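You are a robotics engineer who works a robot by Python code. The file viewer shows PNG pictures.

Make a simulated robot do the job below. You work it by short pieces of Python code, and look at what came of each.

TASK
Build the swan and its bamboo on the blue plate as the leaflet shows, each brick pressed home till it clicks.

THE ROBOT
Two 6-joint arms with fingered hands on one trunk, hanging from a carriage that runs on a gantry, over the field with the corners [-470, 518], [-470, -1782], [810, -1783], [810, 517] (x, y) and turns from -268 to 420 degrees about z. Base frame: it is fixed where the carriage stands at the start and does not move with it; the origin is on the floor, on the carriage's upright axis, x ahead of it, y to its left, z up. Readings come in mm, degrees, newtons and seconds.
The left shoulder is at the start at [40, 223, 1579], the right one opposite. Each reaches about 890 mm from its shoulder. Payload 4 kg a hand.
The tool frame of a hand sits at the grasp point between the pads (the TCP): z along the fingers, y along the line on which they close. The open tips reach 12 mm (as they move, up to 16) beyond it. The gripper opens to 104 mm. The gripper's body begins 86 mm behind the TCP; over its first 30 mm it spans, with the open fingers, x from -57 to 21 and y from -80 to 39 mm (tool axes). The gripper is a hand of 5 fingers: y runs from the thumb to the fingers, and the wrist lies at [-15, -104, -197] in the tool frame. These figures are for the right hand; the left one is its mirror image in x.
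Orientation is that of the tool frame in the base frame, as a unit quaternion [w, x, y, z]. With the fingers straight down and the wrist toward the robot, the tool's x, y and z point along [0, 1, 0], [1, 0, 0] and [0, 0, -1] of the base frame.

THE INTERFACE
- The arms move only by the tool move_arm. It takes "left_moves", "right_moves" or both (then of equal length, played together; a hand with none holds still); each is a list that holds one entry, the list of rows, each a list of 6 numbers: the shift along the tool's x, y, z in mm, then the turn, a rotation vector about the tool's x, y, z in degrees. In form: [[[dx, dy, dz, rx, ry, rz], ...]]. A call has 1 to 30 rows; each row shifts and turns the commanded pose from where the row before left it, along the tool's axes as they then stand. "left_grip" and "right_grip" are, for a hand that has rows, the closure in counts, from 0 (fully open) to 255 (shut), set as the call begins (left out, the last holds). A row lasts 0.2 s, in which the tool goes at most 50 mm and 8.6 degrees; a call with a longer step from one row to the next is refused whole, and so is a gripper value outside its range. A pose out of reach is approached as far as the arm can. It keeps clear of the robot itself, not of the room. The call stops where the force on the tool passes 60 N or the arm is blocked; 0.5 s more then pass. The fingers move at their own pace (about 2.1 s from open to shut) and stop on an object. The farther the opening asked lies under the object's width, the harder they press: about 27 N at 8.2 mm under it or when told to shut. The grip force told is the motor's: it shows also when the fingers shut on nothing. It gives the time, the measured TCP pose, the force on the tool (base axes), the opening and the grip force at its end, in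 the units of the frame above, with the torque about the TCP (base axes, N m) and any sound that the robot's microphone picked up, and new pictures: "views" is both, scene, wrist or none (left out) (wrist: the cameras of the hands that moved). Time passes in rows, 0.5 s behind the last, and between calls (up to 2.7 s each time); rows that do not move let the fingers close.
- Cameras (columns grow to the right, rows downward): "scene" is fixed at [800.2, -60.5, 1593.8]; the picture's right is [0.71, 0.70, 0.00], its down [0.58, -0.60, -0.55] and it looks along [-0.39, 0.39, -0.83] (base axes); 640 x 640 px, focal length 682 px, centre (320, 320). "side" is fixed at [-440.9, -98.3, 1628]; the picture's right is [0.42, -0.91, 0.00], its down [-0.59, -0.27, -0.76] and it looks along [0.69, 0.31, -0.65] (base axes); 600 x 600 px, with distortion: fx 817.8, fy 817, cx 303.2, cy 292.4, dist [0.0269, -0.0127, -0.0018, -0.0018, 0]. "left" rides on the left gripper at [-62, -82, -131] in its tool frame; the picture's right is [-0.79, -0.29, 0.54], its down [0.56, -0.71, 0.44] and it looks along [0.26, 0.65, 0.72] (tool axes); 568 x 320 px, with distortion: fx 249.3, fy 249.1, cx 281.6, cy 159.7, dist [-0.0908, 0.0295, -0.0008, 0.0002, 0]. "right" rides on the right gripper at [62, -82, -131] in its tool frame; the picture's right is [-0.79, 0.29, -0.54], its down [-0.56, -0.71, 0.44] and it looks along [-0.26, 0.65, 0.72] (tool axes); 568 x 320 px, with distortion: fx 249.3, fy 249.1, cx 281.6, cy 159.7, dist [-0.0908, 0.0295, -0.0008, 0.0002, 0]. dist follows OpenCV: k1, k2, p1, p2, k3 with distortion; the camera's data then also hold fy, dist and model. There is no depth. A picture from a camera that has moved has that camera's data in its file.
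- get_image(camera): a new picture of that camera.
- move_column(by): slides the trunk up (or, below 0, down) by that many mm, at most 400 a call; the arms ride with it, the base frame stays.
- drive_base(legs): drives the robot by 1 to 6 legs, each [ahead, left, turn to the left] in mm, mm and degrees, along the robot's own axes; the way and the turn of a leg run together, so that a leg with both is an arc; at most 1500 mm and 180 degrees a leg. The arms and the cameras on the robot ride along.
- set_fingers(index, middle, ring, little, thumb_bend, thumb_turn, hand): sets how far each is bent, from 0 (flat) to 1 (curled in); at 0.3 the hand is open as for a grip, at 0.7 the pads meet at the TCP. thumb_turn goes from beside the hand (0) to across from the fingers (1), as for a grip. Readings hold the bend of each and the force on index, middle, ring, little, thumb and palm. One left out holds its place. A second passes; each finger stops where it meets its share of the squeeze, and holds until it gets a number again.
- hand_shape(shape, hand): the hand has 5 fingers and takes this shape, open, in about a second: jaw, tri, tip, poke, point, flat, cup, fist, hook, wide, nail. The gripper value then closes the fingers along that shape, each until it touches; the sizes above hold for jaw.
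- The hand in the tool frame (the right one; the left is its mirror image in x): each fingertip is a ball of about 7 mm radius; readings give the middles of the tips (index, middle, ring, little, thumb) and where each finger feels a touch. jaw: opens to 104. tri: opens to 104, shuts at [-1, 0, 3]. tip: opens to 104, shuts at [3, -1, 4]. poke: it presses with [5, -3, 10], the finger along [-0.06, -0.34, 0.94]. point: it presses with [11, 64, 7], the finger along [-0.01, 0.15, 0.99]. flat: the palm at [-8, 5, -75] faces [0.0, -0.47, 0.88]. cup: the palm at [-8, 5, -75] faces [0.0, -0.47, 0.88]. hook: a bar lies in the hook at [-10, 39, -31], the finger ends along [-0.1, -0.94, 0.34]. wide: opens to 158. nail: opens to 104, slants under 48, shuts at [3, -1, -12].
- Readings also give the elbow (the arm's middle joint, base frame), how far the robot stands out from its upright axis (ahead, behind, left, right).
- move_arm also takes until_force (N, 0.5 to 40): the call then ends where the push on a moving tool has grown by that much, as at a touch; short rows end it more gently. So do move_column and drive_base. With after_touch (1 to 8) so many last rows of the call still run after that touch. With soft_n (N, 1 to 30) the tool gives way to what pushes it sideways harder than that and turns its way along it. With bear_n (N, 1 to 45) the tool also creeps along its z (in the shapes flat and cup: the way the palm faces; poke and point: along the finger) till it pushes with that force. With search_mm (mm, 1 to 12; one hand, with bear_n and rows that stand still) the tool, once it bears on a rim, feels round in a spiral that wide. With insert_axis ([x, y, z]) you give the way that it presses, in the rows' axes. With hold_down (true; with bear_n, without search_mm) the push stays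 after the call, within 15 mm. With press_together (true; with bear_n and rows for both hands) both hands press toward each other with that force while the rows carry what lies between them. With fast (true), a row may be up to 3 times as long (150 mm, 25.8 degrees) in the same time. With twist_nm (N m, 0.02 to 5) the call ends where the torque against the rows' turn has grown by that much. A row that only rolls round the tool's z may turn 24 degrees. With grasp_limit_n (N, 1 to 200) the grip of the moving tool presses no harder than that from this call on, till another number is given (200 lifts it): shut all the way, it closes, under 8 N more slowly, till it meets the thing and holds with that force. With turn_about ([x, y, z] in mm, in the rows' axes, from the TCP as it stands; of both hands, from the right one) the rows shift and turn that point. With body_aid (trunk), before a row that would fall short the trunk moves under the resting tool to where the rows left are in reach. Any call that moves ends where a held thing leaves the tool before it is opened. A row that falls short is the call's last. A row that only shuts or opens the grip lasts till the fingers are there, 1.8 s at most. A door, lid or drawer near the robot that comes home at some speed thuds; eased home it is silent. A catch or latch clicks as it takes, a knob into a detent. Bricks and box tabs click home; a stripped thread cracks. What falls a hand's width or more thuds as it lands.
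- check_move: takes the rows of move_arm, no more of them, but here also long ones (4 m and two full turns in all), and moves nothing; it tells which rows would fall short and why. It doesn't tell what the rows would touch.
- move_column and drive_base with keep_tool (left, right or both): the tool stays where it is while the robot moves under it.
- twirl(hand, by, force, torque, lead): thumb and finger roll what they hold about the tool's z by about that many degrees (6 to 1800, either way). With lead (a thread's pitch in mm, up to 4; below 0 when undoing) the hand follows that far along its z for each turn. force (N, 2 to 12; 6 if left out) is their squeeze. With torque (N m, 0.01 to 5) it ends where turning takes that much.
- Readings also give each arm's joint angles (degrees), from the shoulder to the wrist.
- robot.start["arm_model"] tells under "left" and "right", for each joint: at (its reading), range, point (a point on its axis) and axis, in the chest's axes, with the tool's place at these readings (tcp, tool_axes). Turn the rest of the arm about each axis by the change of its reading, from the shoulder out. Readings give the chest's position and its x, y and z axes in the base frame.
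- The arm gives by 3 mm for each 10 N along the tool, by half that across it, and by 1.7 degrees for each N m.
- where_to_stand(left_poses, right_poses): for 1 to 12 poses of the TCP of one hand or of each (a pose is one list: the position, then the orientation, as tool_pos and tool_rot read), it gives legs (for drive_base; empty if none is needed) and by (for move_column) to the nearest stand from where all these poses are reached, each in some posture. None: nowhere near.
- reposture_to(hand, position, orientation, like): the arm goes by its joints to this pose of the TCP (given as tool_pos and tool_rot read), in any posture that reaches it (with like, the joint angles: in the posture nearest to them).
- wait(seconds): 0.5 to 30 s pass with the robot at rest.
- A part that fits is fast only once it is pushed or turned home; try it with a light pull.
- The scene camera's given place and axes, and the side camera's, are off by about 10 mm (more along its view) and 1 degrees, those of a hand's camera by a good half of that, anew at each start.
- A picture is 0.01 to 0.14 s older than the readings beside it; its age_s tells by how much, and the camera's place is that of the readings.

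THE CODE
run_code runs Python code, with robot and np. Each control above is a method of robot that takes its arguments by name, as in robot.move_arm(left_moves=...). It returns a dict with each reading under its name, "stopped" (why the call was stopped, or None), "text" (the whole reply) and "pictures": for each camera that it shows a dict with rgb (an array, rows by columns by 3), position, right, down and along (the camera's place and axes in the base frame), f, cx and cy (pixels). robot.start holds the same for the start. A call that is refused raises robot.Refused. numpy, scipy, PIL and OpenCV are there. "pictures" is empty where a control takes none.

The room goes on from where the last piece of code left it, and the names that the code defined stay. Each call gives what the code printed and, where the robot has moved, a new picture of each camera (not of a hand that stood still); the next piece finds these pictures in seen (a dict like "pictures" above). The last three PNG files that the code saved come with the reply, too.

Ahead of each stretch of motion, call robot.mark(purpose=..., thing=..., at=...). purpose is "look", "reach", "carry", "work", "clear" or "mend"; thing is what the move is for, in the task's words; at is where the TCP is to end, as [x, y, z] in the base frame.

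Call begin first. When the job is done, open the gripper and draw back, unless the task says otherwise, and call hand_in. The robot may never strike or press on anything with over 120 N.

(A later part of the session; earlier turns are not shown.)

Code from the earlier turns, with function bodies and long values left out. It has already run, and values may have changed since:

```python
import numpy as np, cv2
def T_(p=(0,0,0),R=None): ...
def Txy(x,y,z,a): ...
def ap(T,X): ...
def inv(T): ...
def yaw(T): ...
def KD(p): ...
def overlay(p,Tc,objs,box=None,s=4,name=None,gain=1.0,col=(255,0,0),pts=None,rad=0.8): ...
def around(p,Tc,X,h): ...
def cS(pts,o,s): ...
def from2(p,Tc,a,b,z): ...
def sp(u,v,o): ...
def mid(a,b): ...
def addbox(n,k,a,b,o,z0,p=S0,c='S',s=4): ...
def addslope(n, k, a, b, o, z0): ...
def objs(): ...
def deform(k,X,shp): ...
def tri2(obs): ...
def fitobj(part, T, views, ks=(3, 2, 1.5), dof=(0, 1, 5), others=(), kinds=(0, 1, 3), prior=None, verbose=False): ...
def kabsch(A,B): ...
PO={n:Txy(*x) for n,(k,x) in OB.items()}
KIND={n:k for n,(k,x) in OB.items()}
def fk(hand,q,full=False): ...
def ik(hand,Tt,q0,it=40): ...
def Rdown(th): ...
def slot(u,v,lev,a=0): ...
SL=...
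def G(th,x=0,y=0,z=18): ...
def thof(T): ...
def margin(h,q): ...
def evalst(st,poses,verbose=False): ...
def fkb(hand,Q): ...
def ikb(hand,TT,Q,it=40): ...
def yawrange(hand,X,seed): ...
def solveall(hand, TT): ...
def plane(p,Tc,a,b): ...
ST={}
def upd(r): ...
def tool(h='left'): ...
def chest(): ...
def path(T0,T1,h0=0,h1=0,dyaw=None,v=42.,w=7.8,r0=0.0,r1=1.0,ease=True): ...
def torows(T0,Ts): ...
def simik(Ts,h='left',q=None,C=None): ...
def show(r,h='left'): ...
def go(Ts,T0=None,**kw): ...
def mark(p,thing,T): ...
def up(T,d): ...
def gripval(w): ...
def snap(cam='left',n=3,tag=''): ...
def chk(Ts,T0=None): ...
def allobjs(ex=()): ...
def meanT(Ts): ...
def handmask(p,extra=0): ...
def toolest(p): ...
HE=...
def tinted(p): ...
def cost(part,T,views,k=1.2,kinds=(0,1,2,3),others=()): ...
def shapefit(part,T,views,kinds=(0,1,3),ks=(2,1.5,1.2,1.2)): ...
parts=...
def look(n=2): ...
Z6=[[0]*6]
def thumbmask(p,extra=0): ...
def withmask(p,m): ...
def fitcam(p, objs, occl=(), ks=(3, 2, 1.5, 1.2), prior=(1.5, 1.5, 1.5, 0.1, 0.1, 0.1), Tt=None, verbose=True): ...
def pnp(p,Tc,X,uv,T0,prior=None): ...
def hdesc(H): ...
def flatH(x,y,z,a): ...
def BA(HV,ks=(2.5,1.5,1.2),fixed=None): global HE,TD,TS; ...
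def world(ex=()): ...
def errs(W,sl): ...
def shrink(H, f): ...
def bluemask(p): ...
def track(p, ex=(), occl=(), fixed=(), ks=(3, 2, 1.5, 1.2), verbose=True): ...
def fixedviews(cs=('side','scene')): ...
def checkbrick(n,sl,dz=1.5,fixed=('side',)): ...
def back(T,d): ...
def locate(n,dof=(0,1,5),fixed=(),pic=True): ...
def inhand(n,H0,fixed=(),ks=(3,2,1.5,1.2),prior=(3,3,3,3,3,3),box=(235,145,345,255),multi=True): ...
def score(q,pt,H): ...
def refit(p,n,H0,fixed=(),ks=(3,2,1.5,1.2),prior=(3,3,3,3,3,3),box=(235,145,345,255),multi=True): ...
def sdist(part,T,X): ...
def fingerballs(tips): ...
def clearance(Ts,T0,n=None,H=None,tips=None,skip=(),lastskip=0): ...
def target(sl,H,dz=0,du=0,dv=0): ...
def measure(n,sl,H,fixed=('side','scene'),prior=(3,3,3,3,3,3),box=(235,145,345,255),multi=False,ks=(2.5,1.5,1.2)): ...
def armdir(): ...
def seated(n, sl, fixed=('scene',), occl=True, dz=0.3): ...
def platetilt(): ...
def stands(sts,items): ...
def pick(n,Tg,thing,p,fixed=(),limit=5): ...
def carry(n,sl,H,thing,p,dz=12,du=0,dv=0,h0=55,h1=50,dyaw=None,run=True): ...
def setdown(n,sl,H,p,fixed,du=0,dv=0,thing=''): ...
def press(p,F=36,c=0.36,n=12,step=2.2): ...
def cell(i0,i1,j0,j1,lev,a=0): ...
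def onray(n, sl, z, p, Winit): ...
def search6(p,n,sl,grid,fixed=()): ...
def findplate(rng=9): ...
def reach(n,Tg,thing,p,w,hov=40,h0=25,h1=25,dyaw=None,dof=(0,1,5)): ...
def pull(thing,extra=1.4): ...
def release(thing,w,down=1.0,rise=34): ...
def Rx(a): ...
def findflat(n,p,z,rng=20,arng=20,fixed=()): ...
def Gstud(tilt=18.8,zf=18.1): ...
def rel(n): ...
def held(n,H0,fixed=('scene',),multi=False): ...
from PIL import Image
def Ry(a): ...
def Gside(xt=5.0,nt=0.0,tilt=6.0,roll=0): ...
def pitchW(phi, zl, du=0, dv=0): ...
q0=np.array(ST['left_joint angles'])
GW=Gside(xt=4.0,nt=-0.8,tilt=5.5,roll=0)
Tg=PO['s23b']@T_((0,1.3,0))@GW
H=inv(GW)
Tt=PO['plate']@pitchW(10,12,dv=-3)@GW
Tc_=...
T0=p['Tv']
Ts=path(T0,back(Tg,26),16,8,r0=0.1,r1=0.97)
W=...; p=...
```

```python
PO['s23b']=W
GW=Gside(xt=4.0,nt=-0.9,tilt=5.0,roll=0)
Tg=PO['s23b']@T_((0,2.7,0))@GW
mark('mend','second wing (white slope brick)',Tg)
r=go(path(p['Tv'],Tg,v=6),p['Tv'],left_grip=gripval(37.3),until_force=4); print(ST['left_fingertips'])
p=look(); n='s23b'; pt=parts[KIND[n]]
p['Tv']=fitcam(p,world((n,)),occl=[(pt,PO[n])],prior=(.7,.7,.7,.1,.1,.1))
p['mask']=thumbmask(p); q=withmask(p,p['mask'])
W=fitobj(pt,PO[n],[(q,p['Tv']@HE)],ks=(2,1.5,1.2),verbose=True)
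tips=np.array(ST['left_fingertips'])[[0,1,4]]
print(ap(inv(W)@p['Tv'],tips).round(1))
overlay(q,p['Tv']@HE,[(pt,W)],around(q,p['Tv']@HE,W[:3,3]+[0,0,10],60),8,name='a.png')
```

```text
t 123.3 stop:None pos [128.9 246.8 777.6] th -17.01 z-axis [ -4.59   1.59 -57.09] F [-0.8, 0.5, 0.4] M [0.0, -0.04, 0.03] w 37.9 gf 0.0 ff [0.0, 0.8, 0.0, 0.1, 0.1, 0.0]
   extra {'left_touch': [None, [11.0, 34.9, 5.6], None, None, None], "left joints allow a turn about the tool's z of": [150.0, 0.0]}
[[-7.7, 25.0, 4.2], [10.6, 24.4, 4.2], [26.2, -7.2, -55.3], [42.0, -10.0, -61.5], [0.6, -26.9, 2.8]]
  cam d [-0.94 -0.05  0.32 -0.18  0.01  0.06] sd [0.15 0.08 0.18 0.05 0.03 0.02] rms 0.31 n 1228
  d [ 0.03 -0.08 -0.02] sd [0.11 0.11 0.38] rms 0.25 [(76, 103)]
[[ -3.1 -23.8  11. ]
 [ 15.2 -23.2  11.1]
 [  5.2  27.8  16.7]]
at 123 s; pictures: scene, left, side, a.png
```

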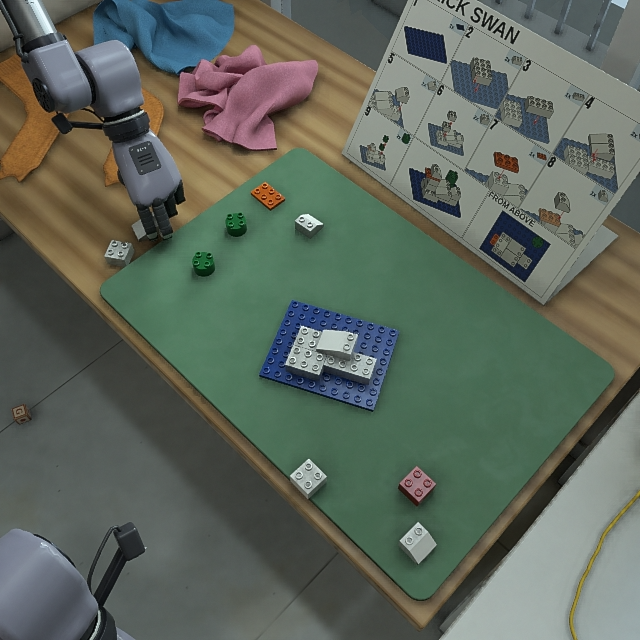

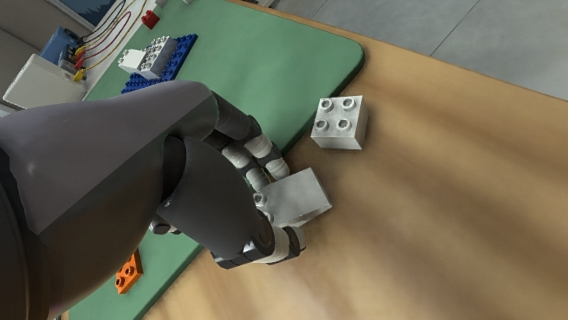

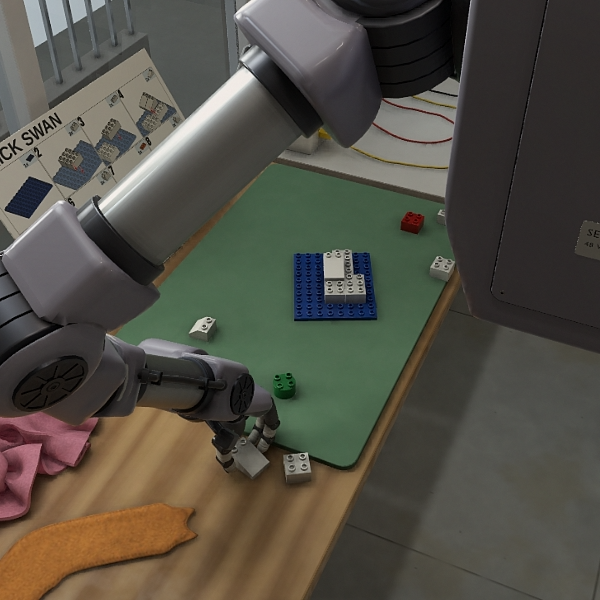

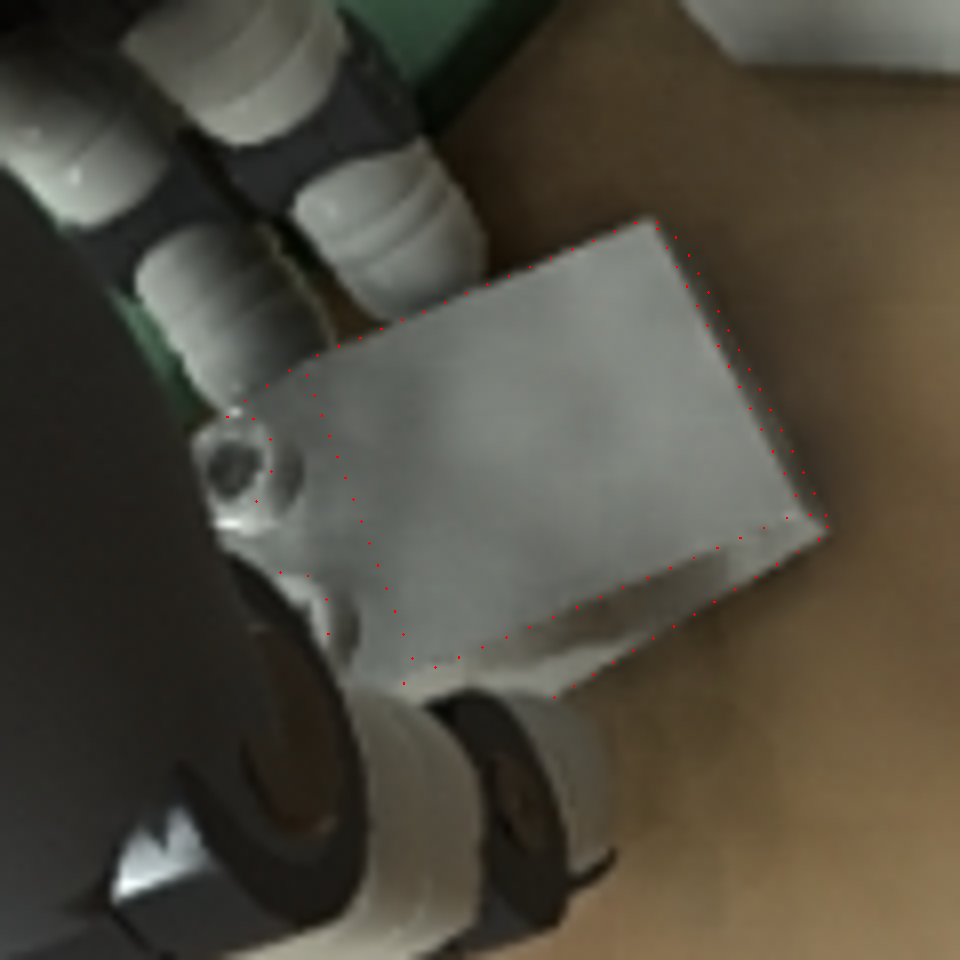

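```python
T0=tool()
r=go([up(T0,0.5)]*2,T0,left_grip=255,grasp_limit_n=7)
r=upd(robot.move_arm(left_moves=[Z6])); show(r); print(ST['left_fingertips'],ST.get('left_touch'))
p=look(); p['Tv']=fitcam(p,world((n,)),occl=[(pt,PO[n])],prior=(.7,.7,.7,.1,.1,.1))
H0=inv(p['Tv'])@PO[n]@T_((0,1.5,0))
p,H=refit(p,n,H0,())
W=p['Tv']@H; tips=np.array(ST['left_fingertips'])[[0,1,4]]
print(ap(inv(H),tips).round(1),W[:3,3],W[:3,2])
```

```text
t 124.8 stop:None pos [126.2 247.4 777.6] th -17.01 z-axis [ -4.59   1.59 -57.09] F [-0.6, -0.5, -0.4] M [0.0, 0.0, 0.02] w 28.2 gf 7.1 ff [3.6, 3.1, 0.0, 0.0, 6.7, 0.1]
   extra {'left_touch': [[-7.0, 15.1, 4.2], [9.9, 16.6, 4.1], None, None, [-0.1, -16.4, 1.8]], "left joints allow a turn about the tool's z of": [150.0, 0.0]}
t 125.3 stop:None pos [126.2 247.4 777.7] th -17.01 z-axis [ -4.59   1.59 -57.09] F [-1.0, 0.5, -0.5] M [-0.01, -0.03, 0.01] w 27.8 gf 6.8 ff [3.6, 3.2, 0.1, 0.0, 6.7, 0.0]
   extra {'left_mean force': [-0.2, -0.41, 0.22], 'left_touch': [[-6.8, 15.0, 4.3], [9.6, 15.7, 3.5], None, None, [0.1, -16.1, 1.8]], 'right_mean force': [-0.08, -0.22, 0.09], "left joints allow a turn about the tool's z of": [150.0, 0.0]}
[[-6.6, 20.1, 3.7], [9.7, 21.5, 3.6], [26.5, -5.4, -64.8], [42.5, -8.7, -68.3], [0.5, -21.7, 3.0]] [[-6.8, 15.0, 4.3], [9.6, 15.7, 3.5], None, None, [0.1, -16.1, 1.8]]
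  cam d [-1.43  0.42  0.99 -0.    0.06 -0.02] sd [0.15 0.08 0.18 0.04 0.03 0.02] rms 0.32 n 1239
  scores [0.54, 0.54, 0.51, 0.31]
  d [ 0.02  0.04 -0.1   0.12  0.19  0.11] sd [0.61 0.23 0.9  1.   0.96 0.52] rms 0.22 [(66, 90)]
  pos [-3.35  0.64 18.48] tilt(x,y) [-0.18  2.98] yaw 1.74
[[ -2.7 -20.3  13.7]
 [ 13.7 -21.2  13.8]
 [  3.1  21.6  16.6]] [124.87 244.77 760.34] [ 0.03 -0.01  1.  ]
at 125 s; pictures: scene, left, side, a.png
```

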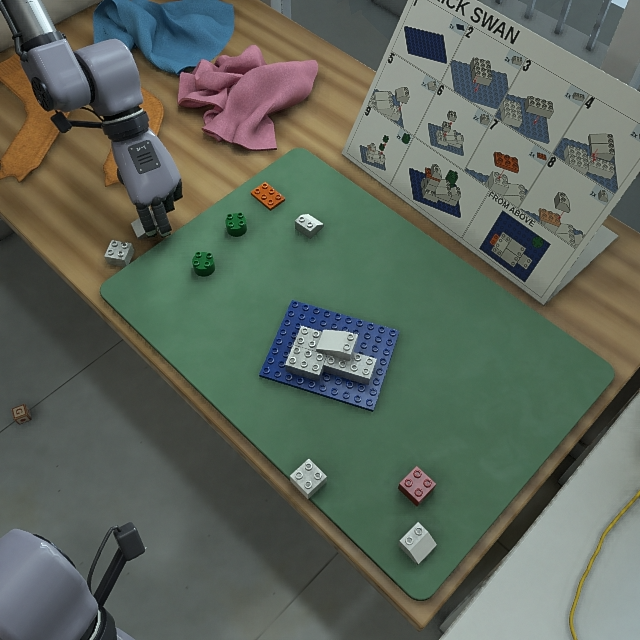

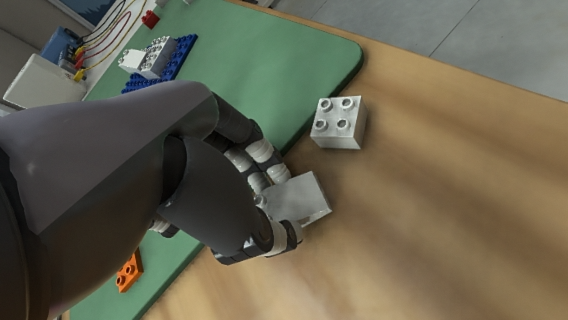

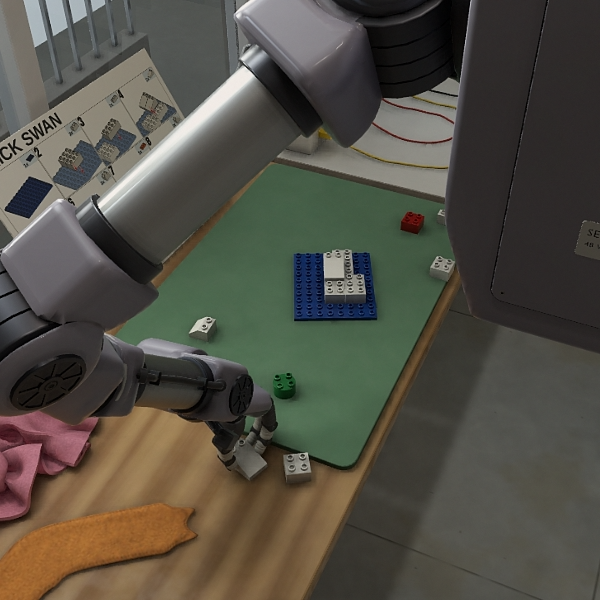

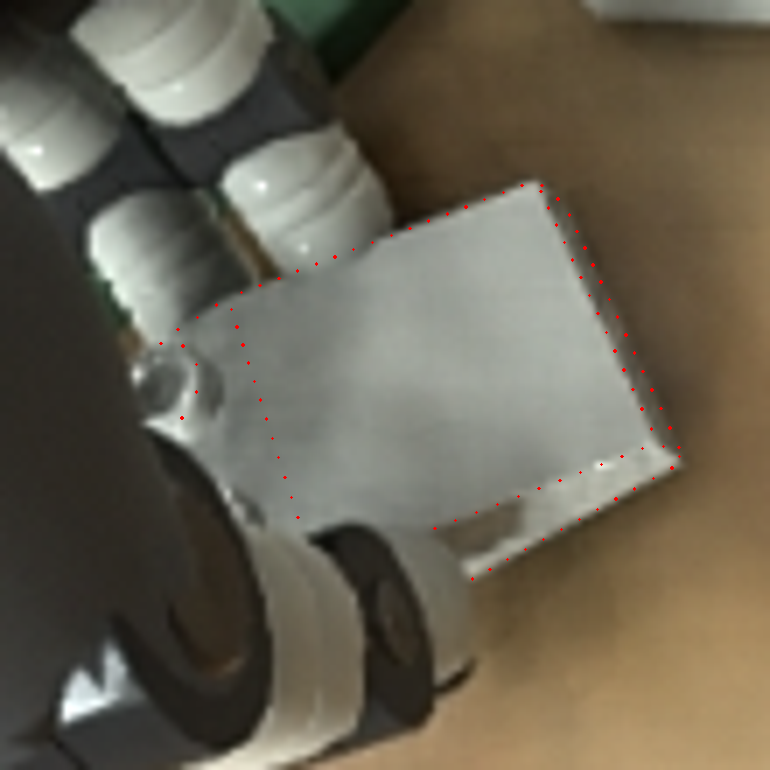

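```python
Hw=meanT([H,inv(p['Tv'])@Txy(W[0,3],W[1,3],760.5,yaw(W))]); print(hdesc(Hw)); H=Hw
def tW(H,phi,zl,du=0,dv=0): return PO['plate']@pitchW(phi,zl,du,dv)@inv(H)
Tt=tW(H,10,13,dv=-6); T0=p['Tv']
Ts=[up(T0,5)]+path(up(T0,5),Tt,85,75,r0=0.15,r1=0.92); clearance(Ts,T0,n,H); ok=chk(Ts,T0)
print(np.array([np.r_[T[:3,3],thof(T)] for T in Ts]).round(1))
```

```text
pos [-3.35  0.64 18.4 ] tilt(x,y) [-0.08  3.91] yaw 1.74
  clearance (fingers, load): {'b23a': (25.7, 13.5), 'b23b': (23.3, 9.0), 'b24': (23.0, 11.8), 's23a': (10.1, 6.2)}
  rows 13 every row is in reach
  ik: end [  6.  26.  80.  55. -67. -77.] err 0.0 step 12 margin 3 q6min 12
[[126.7 247.7 783.8 -17. ]
 [132.8 247.6 802.  -17. ]
 [162.8 247.3 826.5 -17.3]
 [198.5 246.9 842.1 -20.2]
 [235.9 246.4 853.2 -24.6]
 [274.  245.9 861.3 -29.8]
 [312.6 245.5 867.1 -35.5]
 [351.4 245.  870.7 -41.5]
 [390.4 244.6 872.1 -47.5]
 [429.4 244.1 870.6 -53.4]
 [467.9 243.6 864.7 -58.8]
 [503.2 243.2 848.9 -62.2]
 [511.4 243.1 831.9 -62.3]]
at 125 s; pictures: scene, side
```

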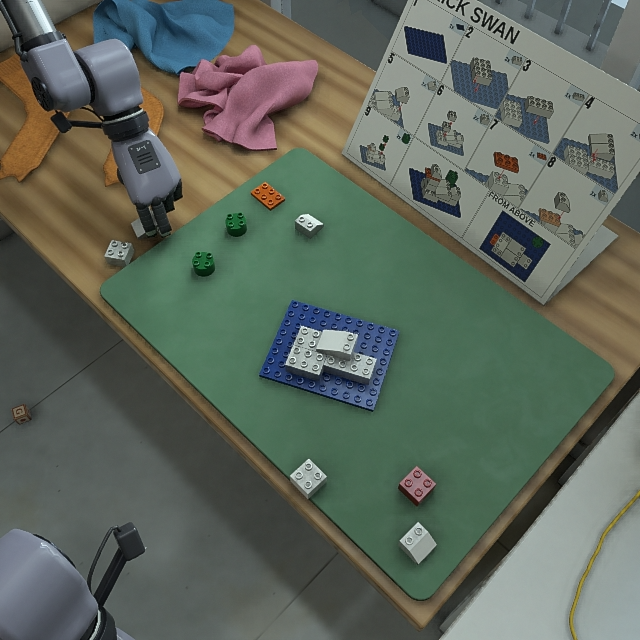

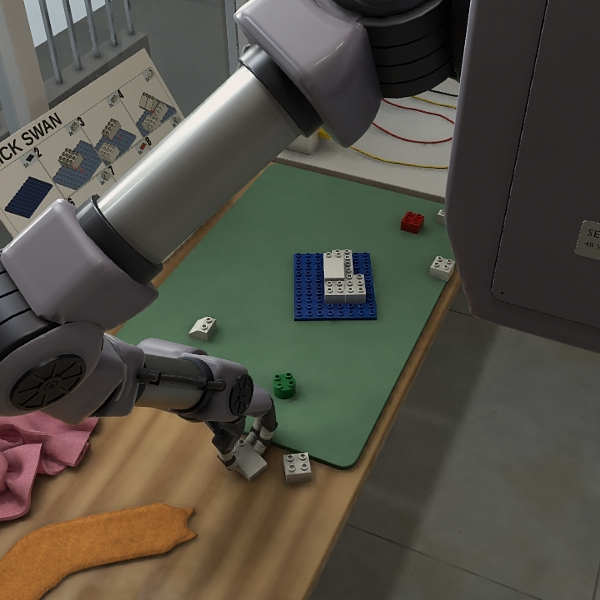

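```python
mark('carry','second wing (white slope brick)',tW(H,10,4))
r=go(Ts,T0); print(ST['left_fingertips'],ST.get('left_touch'))
if ST['left_width']>24:
    p,Hn,W=measure(n,'Wn',H)
    E=inv(PO['plate']@SL['Wn'])@W; print(ap(E,np.array([[-23.9,15.9,0],[-23.9,-15.9,0],[23.9,15.9,0],[23.9,-15.9,0]])).round(1)); print(ap(inv(Hn),np.array(ST['left_fingertips'])[[0,1,4]]).round(1))
```

```text
t 128.4 stop:None pos [514.4 242.6 831.7] th -62.15 z-axis [  7.15   7.74 -56.32] F [-0.7, -0.1, 0.1] M [-0.01, -0.03, 0.03] w 27.6 gf 7.2 ff [3.6, 2.9, 0.0, 0.0, 6.5, 0.1]
   extra {'left_touch': [[-7.5, 15.0, 3.5], [10.5, 15.6, 3.5], None, None, [-0.6, -15.6, 1.8]], "left joints allow a turn about the tool's z of": [100.0, -230.0]}
[[-6.6, 20.1, 3.7], [9.7, 21.5, 3.6], [26.5, -5.4, -64.8], [42.7, -8.0, -69.6], [0.5, -21.7, 3.0]] [[-7.5, 15.0, 3.5], [10.5, 15.6, 3.5], None, None, [-0.6, -15.6, 1.8]]
  track tool [-0.26 -0.6  -0.67 -0.    0.    0.01] plate [-0.04 -0.02 -0.01] rms 0.26 n 1822 [487.91 274.58] 25.34
  d [-0.57  0.61  0.76  0.28  0.61 -0.02] sd [0.2  0.15 0.21 0.57 0.6  0.35] rms 0.41 [(76, 89), (132, 148), (107, 160)]
  u 2.09 v -8.11 z 16.52 yaw 0.01 tilt(u,v) -9.37 -0.66 | pos [-3.44 -0.21 17.66] tilt(x,y) [-0.5   3.39] yaw 1.87
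[[-21.5   7.8  12.8]
 [-21.5 -24.   12.4]
 [ 25.6   7.8  20.6]
 [ 25.7 -24.   20.2]]
[[ -2.6 -21.2  12.7]
 [ 13.7 -22.1  12.9]
 [  3.1  20.7  15.9]]
at 128 s; pictures: scene, left, side, a.png
```

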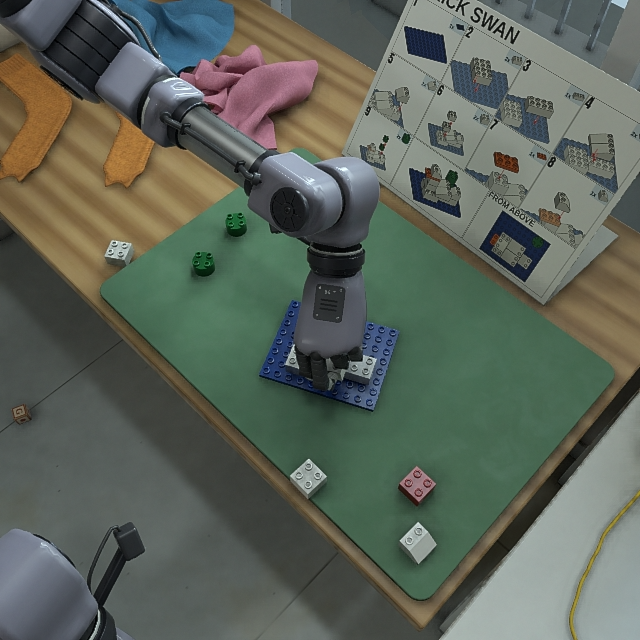

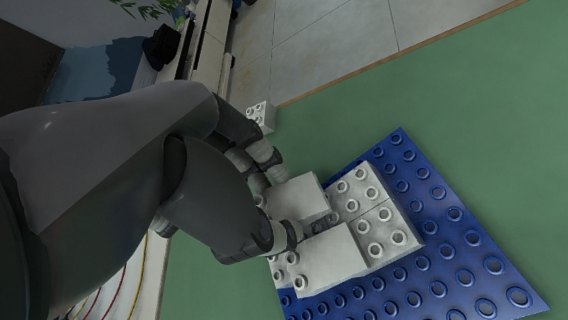

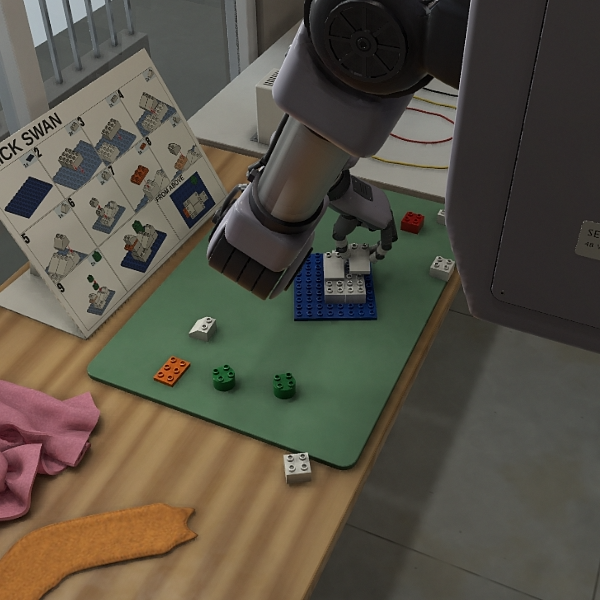

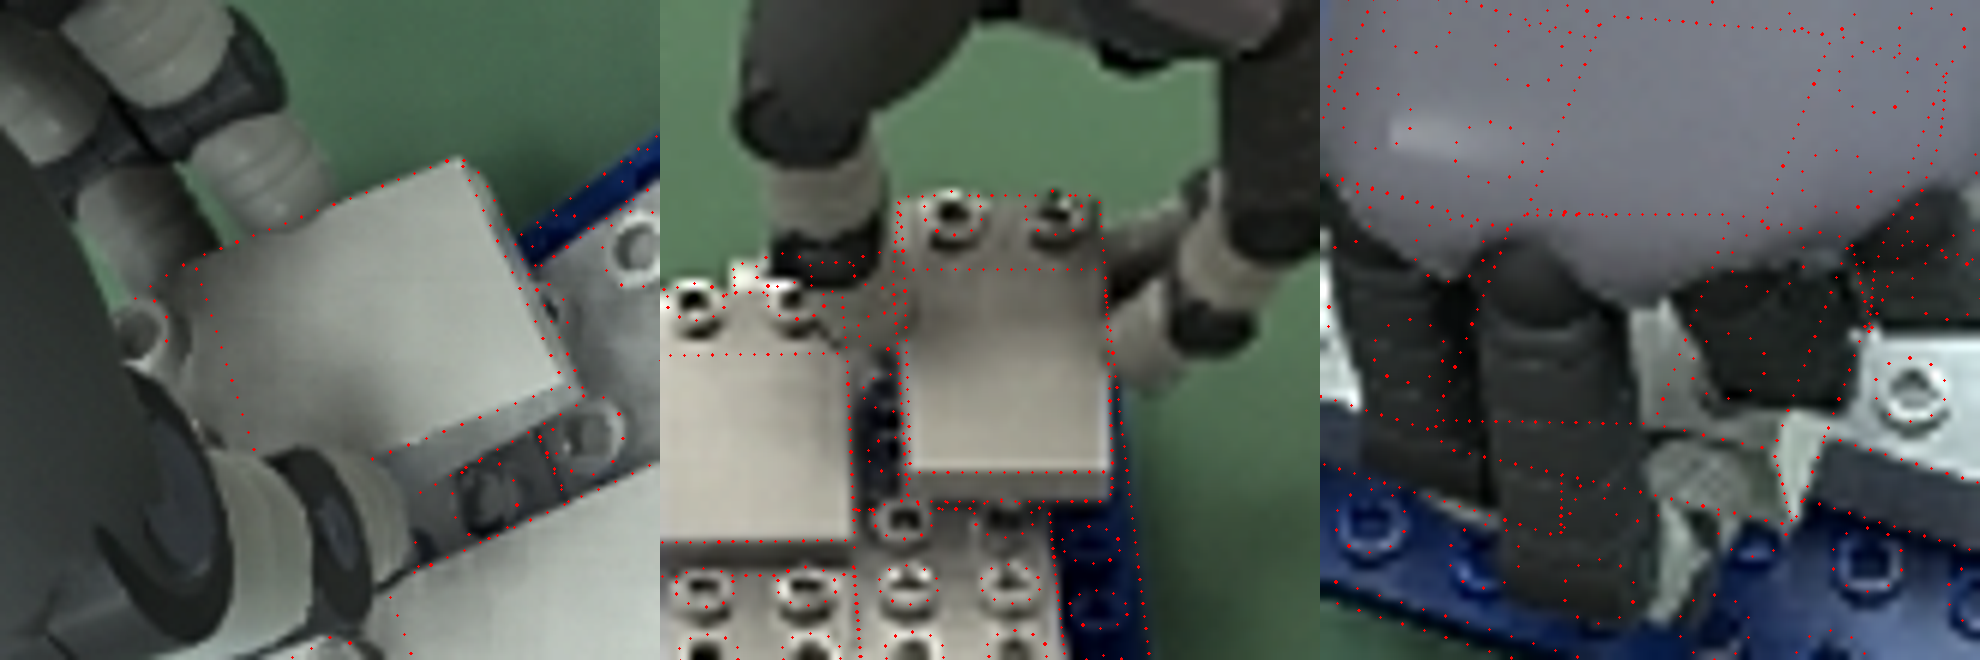

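```python
p,Hn,W=measure(n,'Wn',meanT([H,Hn]),fixed=('side',))
H=meanT([H,Hn,Hn]); print(hdesc(H))
T0=p['Tv']; Tt=tW(H,11.5,7.3,dv=-1.0)
r=go(path(T0,Tt,v=3.0,ease=False),T0)
p,Hn,W=measure(n,'Wn',H,fixed=('side',))
def corners(W,sl='Wn'):
    E=inv(PO['plate']@SL[sl])@W; print(ap(E,np.array([[-23.9,15.9,0],[-23.9,-15.9,0],[23.9,15.9,0],[23.9,-15.9,0]])).round(1).tolist())
corners(W); corners(p['Tv']@H); print(ap(inv(Hn),np.array(ST['left_fingertips'])[[0,1,4]]).round(1))
```

```text
track tool [-0.26 -0.61 -0.68 -0.    0.    0.01] plate [ 0.  0. -0.] rms 0.26 n 1818 [487.91 274.58] 25.34
  d [-0.89  0.76  1.21  0.87  0.31  0.82] sd [0.25 0.18 0.35 0.64 0.77 0.42] rms 0.38 [(76, 88), (134, 148)]
  u 1.74 v -7.45 z 17.34 yaw 0.73 tilt(u,v) -9.66 -1.45 | pos [-3.63 -0.95 16.83] tilt(x,y) [-0.18  2.61] yaw 1.15
pos [-3.54 -0.42 17.35] tilt(x,y) [-0.14  3.04] yaw 1.34
t 129.7 stop:None pos [508.2 248.5 826.5] th -62.63 z-axis [  9.05   7.69 -56.06] F [0.4, -0.1, -0.1] M [0.01, -0.02, 0.02] w 28.0 gf 7.3 ff [3.6, 3.0, 0.0, 0.0, 6.5, 0.0]
   extra {'left_touch': [[-6.9, 15.2, 4.0], [10.2, 15.0, 4.3], None, None, [-1.3, -17.0, 2.6]], "left joints allow a turn about the tool's z of": [100.0, -230.0]}
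  track tool [-0.43 -0.52  0.35  0.01  0.01  0.02] plate [ 0.02  0.01 -0.02] rms 0.26 n 1852 [487.93 274.59] 25.31
  d [-0.63  0.51  0.53  0.9  -0.91  2.02] sd [0.27 0.21 0.37 0.7  0.87 0.46] rms 0.39 [(62, 84), (126, 137)]
  u -1.67 v 0.75 z 13.46 yaw 2.14 tilt(u,v) -12.58 -0.96 | pos [-3.75 -1.19 16.81] tilt(x,y) [1.07 2.24] yaw -0.60
[[-25.6, 15.8, 8.3], [-24.3, -16.0, 8.1], [21.0, 17.5, 18.9], [22.3, -14.3, 18.6]]
[[-24.8, 15.8, 8.2], [-24.7, -16.0, 8.2], [22.0, 16.0, 17.7], [22.2, -15.8, 17.7]]
[[ -2.8 -21.8  12.3]
 [ 13.2 -20.9  13.1]
 [  3.3  20.1  14.2]]
at 130 s; pictures: scene, left, side, a.png
```

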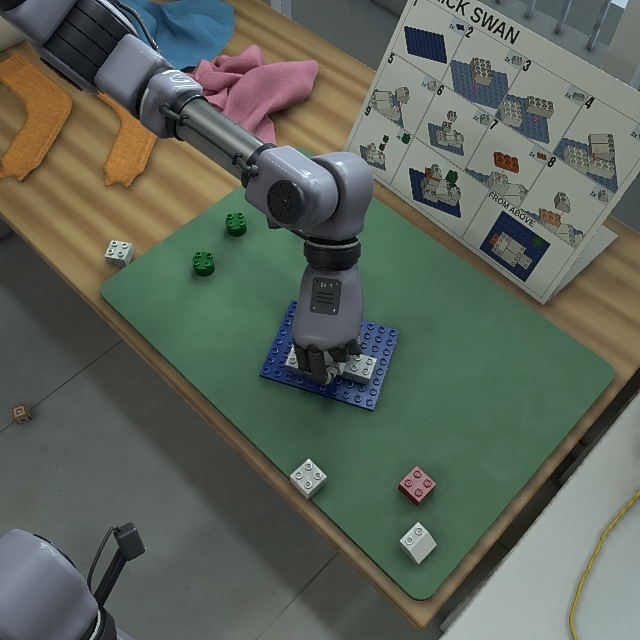

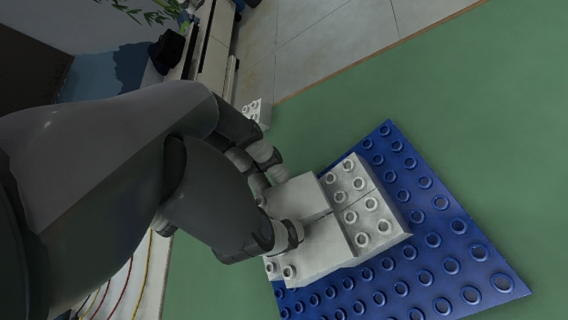

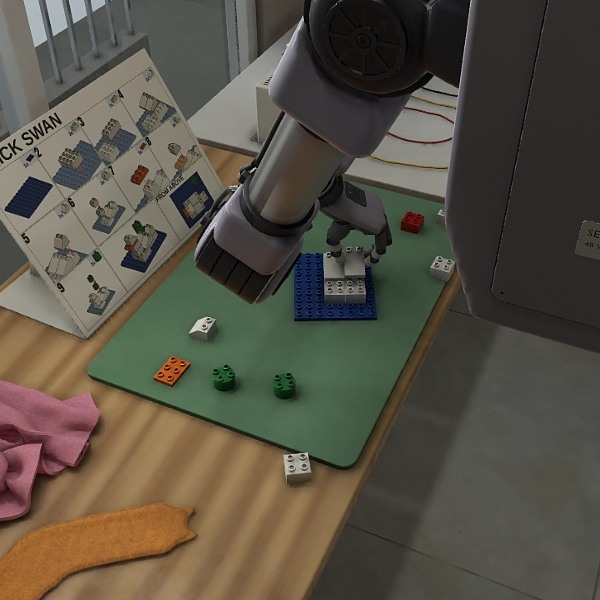

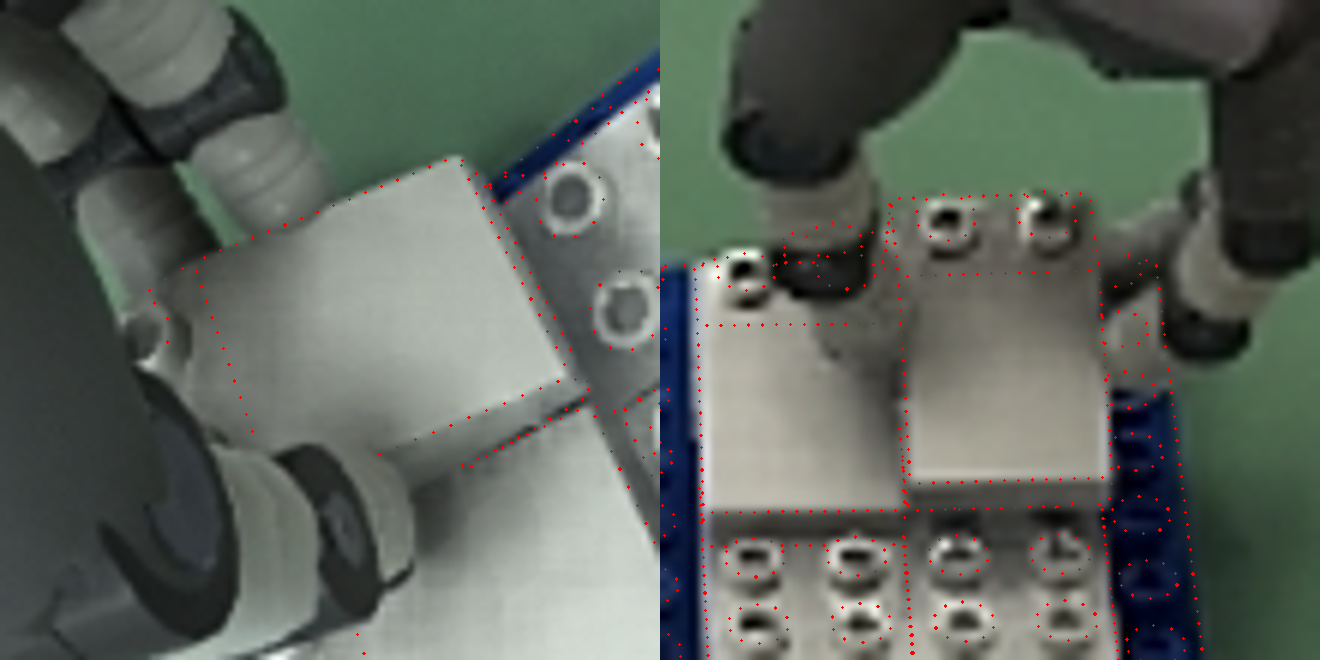

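```python
corners(p['Tv']@Hw)
H=meanT([Hw,H]); corners(p['Tv']@H); print(hdesc(H))
T0=p['Tv']; mark('carry','second wing (white slope brick)',tW(H,11.5,3.3))
r=go([tW(H,11.5,z,du=-0.1,dv=-0.3) for z in (7,6,5.2,4.5,3.9,3.3)],T0,until_force=1.8); print(ST['left_fingertips'])
p,Hn,W=measure(n,'Wn',H,fixed=('side',))
corners(W); corners(p['Tv']@H); print(ap(inv(PO['plate']@SL['Wf'])@p['Tv'],np.array(ST['left_fingertips'])[[4]]).round(1))
a=Image.fromarray(p['rgb']).crop((250,150,390,290)).resize((980,980),Image.BICUBIC); b=Image.fromarray(p['fv'][0][0]['rgb']).crop((315,235,385,305)).resize((980,980),Image.BICUBIC)
S=Image.new('RGB',(1960,980)); S.paste(a,(0,0)); S.paste(b,(980,0)); S.save('b.png')
```

```text
[[-24.2, 15.0, 6.9], [-24.4, -16.8, 7.3], [22.6, 14.9, 16.5], [22.4, -16.9, 16.9]]
[[-24.5, 15.4, 7.6], [-24.5, -16.4, 7.7], [22.3, 15.4, 17.1], [22.3, -16.4, 17.3]]
pos [-3.44  0.11 17.87] tilt(x,y) [-0.11  3.47] yaw 1.54
t 131.6 stop:stopped in row 6 (left hand): the force on the tool changed by as much as was asked; the commanded pose now lies on the row's line, as far along as the tool got pos [506.9 248.2 822.3] th -62.70 z-axis [  9.09   8.04 -56.  ] F [-0.8, -0.5, 0.5] M [0.02, -0.01, 0.01] w 27.6 gf 7.4 ff [3.1, 3.3, 0.0, 0.1, 7.0, 0.1]
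   extra {'left_touch': [[-6.7, 14.8, 3.3], [9.1, 15.5, 4.2], None, None, [0.8, -17.2, 2.8]], "left joints allow a turn about the tool's z of": [100.0, -230.0], 'stopped in row 6 (left hand)': "the force on the tool changed by as much as was asked; the commanded pose now lies on the row's line, as far along as the tool got"}
[[-6.6, 20.1, 3.7], [9.5, 20.7, 3.9], [27.0, -3.3, -67.0], [43.3, -7.0, -70.2], [-0.2, -21.8, 3.2]]
  track tool [ 0.1  -0.17 -0.29  0.03 -0.01  0.05] plate [-0.39  0.65  0.19] rms 0.26 n 1807 [487.54 275.24] 25.50
  d [-0.1   0.92  0.73  1.23 -2.06  1.66] sd [0.29 0.22 0.39 0.71 1.03 0.53] rms 0.41 [(58, 77), (113, 134)]
  u -1.24 v 0.10 z 9.01 yaw 1.35 tilt(u,v) -13.91 -0.46 | pos [-2.98 -0.79 17.27] tilt(x,y) [2.28 2.94] yaw -0.16
[[-24.8, 15.4, 3.2], [-24.0, -16.3, 3.2], [21.6, 16.5, 14.8], [22.3, -15.3, 14.8]]
[[-24.9, 15.2, 3.4], [-25.0, -16.6, 3.5], [21.9, 15.0, 13.1], [21.8, -16.8, 13.1]]
[[ -2.1 -11.7  24.4]]
at 132 s; pictures: scene, left, side, a.png, b.png
```

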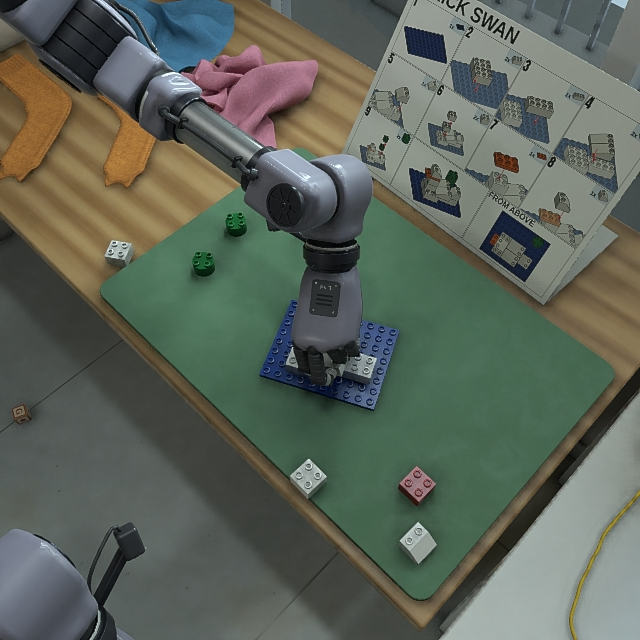

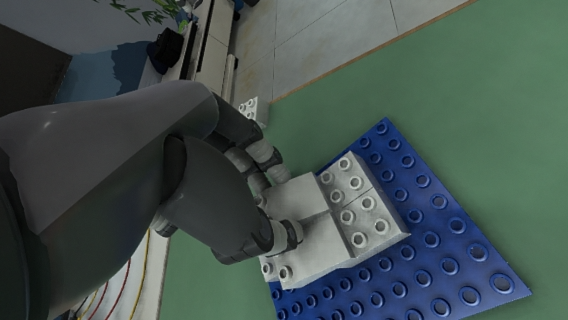

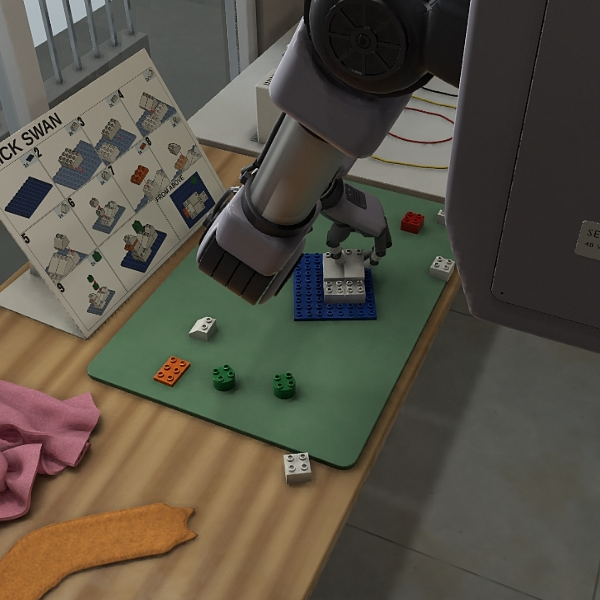

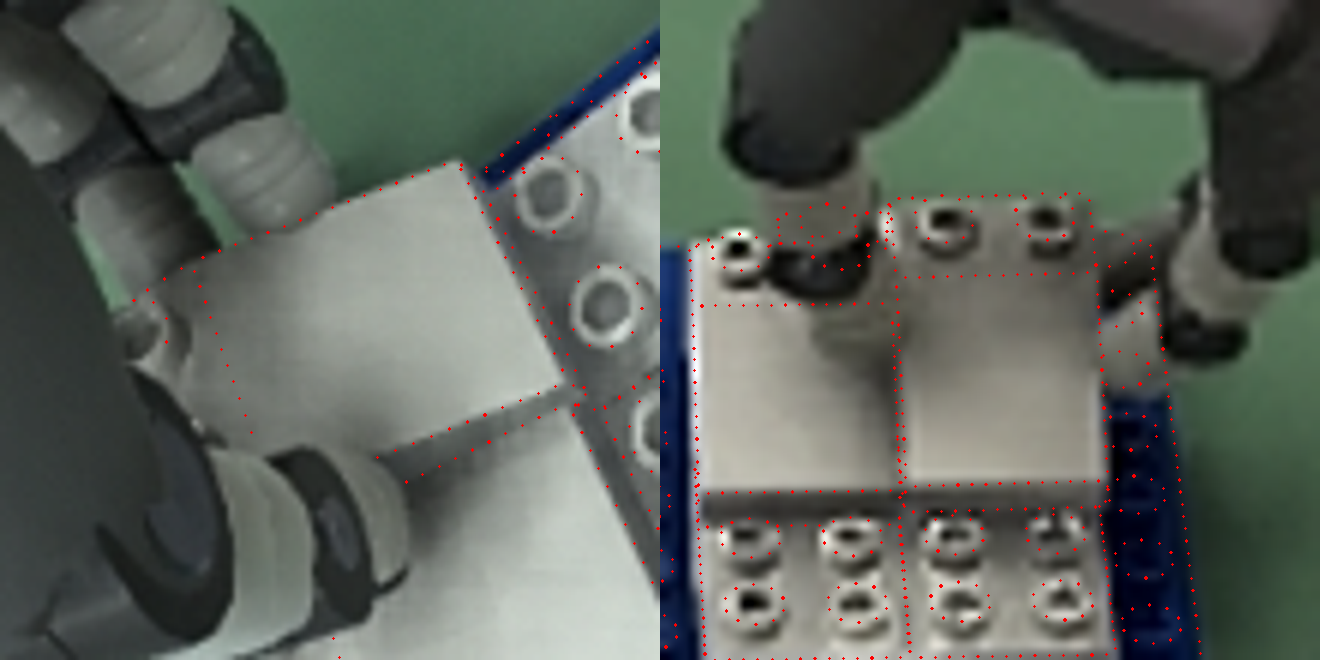

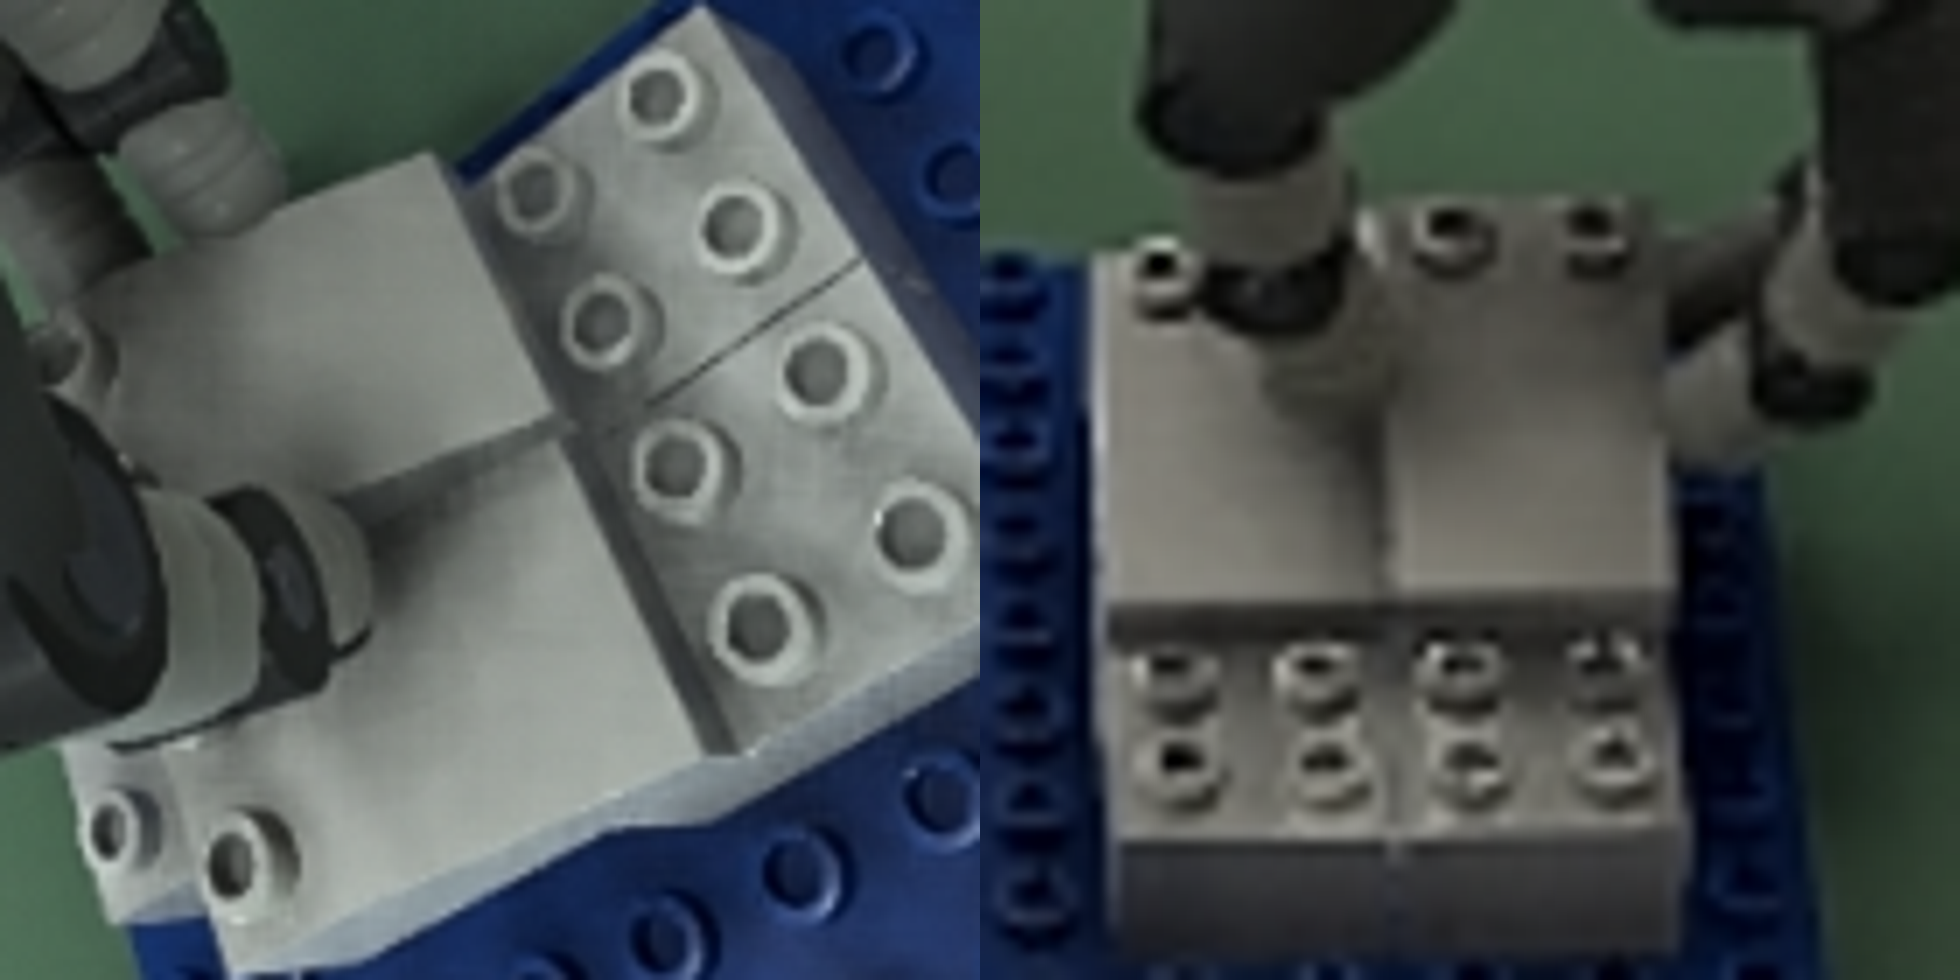

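```python
T0=p['Tv']; d=PO['plate'][:3,:3]@np.array([0.8,0.1,0.0])
r=go([T_(d)@T0]*2,T0); print(ST['left_fingertips'])
p,Hn,W=measure(n,'Wn',H,fixed=('side',))
corners(W); corners(p['Tv']@H); print(ap(inv(PO['plate']@SL['Wf'])@p['Tv'],np.array(ST['left_fingertips'])[[4]]).round(1))
```

```text
t 132.1 stop:None pos [507.7 248.8 822.4] th -62.70 z-axis [  9.09   8.04 -56.  ] F [-0.6, -1.3, 1.0] M [0.05, 0.01, 0.04] w 27.6 gf 7.1 ff [3.2, 3.4, 0.0, 0.1, 8.0, 0.0]
   extra {'left_touch': [[-7.2, 15.1, 3.4], [9.9, 14.7, 4.5], None, None, [1.9, -18.1, 4.5]], "left joints allow a turn about the tool's z of": [100.0, -230.0]}
[[-6.6, 20.1, 3.7], [9.5, 20.7, 3.9], [27.0, -3.3, -67.0], [43.3, -7.0, -70.2], [-0.2, -21.8, 3.2]]
  track tool [-0.37 -0.41  0.43  0.01  0.02  0.05] plate [ 0.02 -0.01 -0.01] rms 0.27 n 1812 [487.56 275.23] 25.49
  d [-0.01  0.48  0.05  0.73 -0.38  0.65] sd [0.29 0.21 0.36 0.68 0.86 0.46] rms 0.37 [(53, 76), (114, 132)]
  u -0.61 v -0.07 z 8.56 yaw 0.29 tilt(u,v) -12.29 -0.51 | pos [-3.23 -0.32 17.89] tilt(x,y) [0.56 2.87] yaw 0.97
[[-24.1, 15.7, 3.5], [-23.8, -16.1, 3.3], [22.6, 15.9, 13.8], [22.8, -15.9, 13.6]]
[[-24.1, 15.5, 3.6], [-24.3, -16.3, 3.7], [22.7, 15.3, 13.3], [22.5, -16.5, 13.4]]
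[[ -1.4 -11.4  24.7]]
at 132 s; pictures: scene, side, a.png
```

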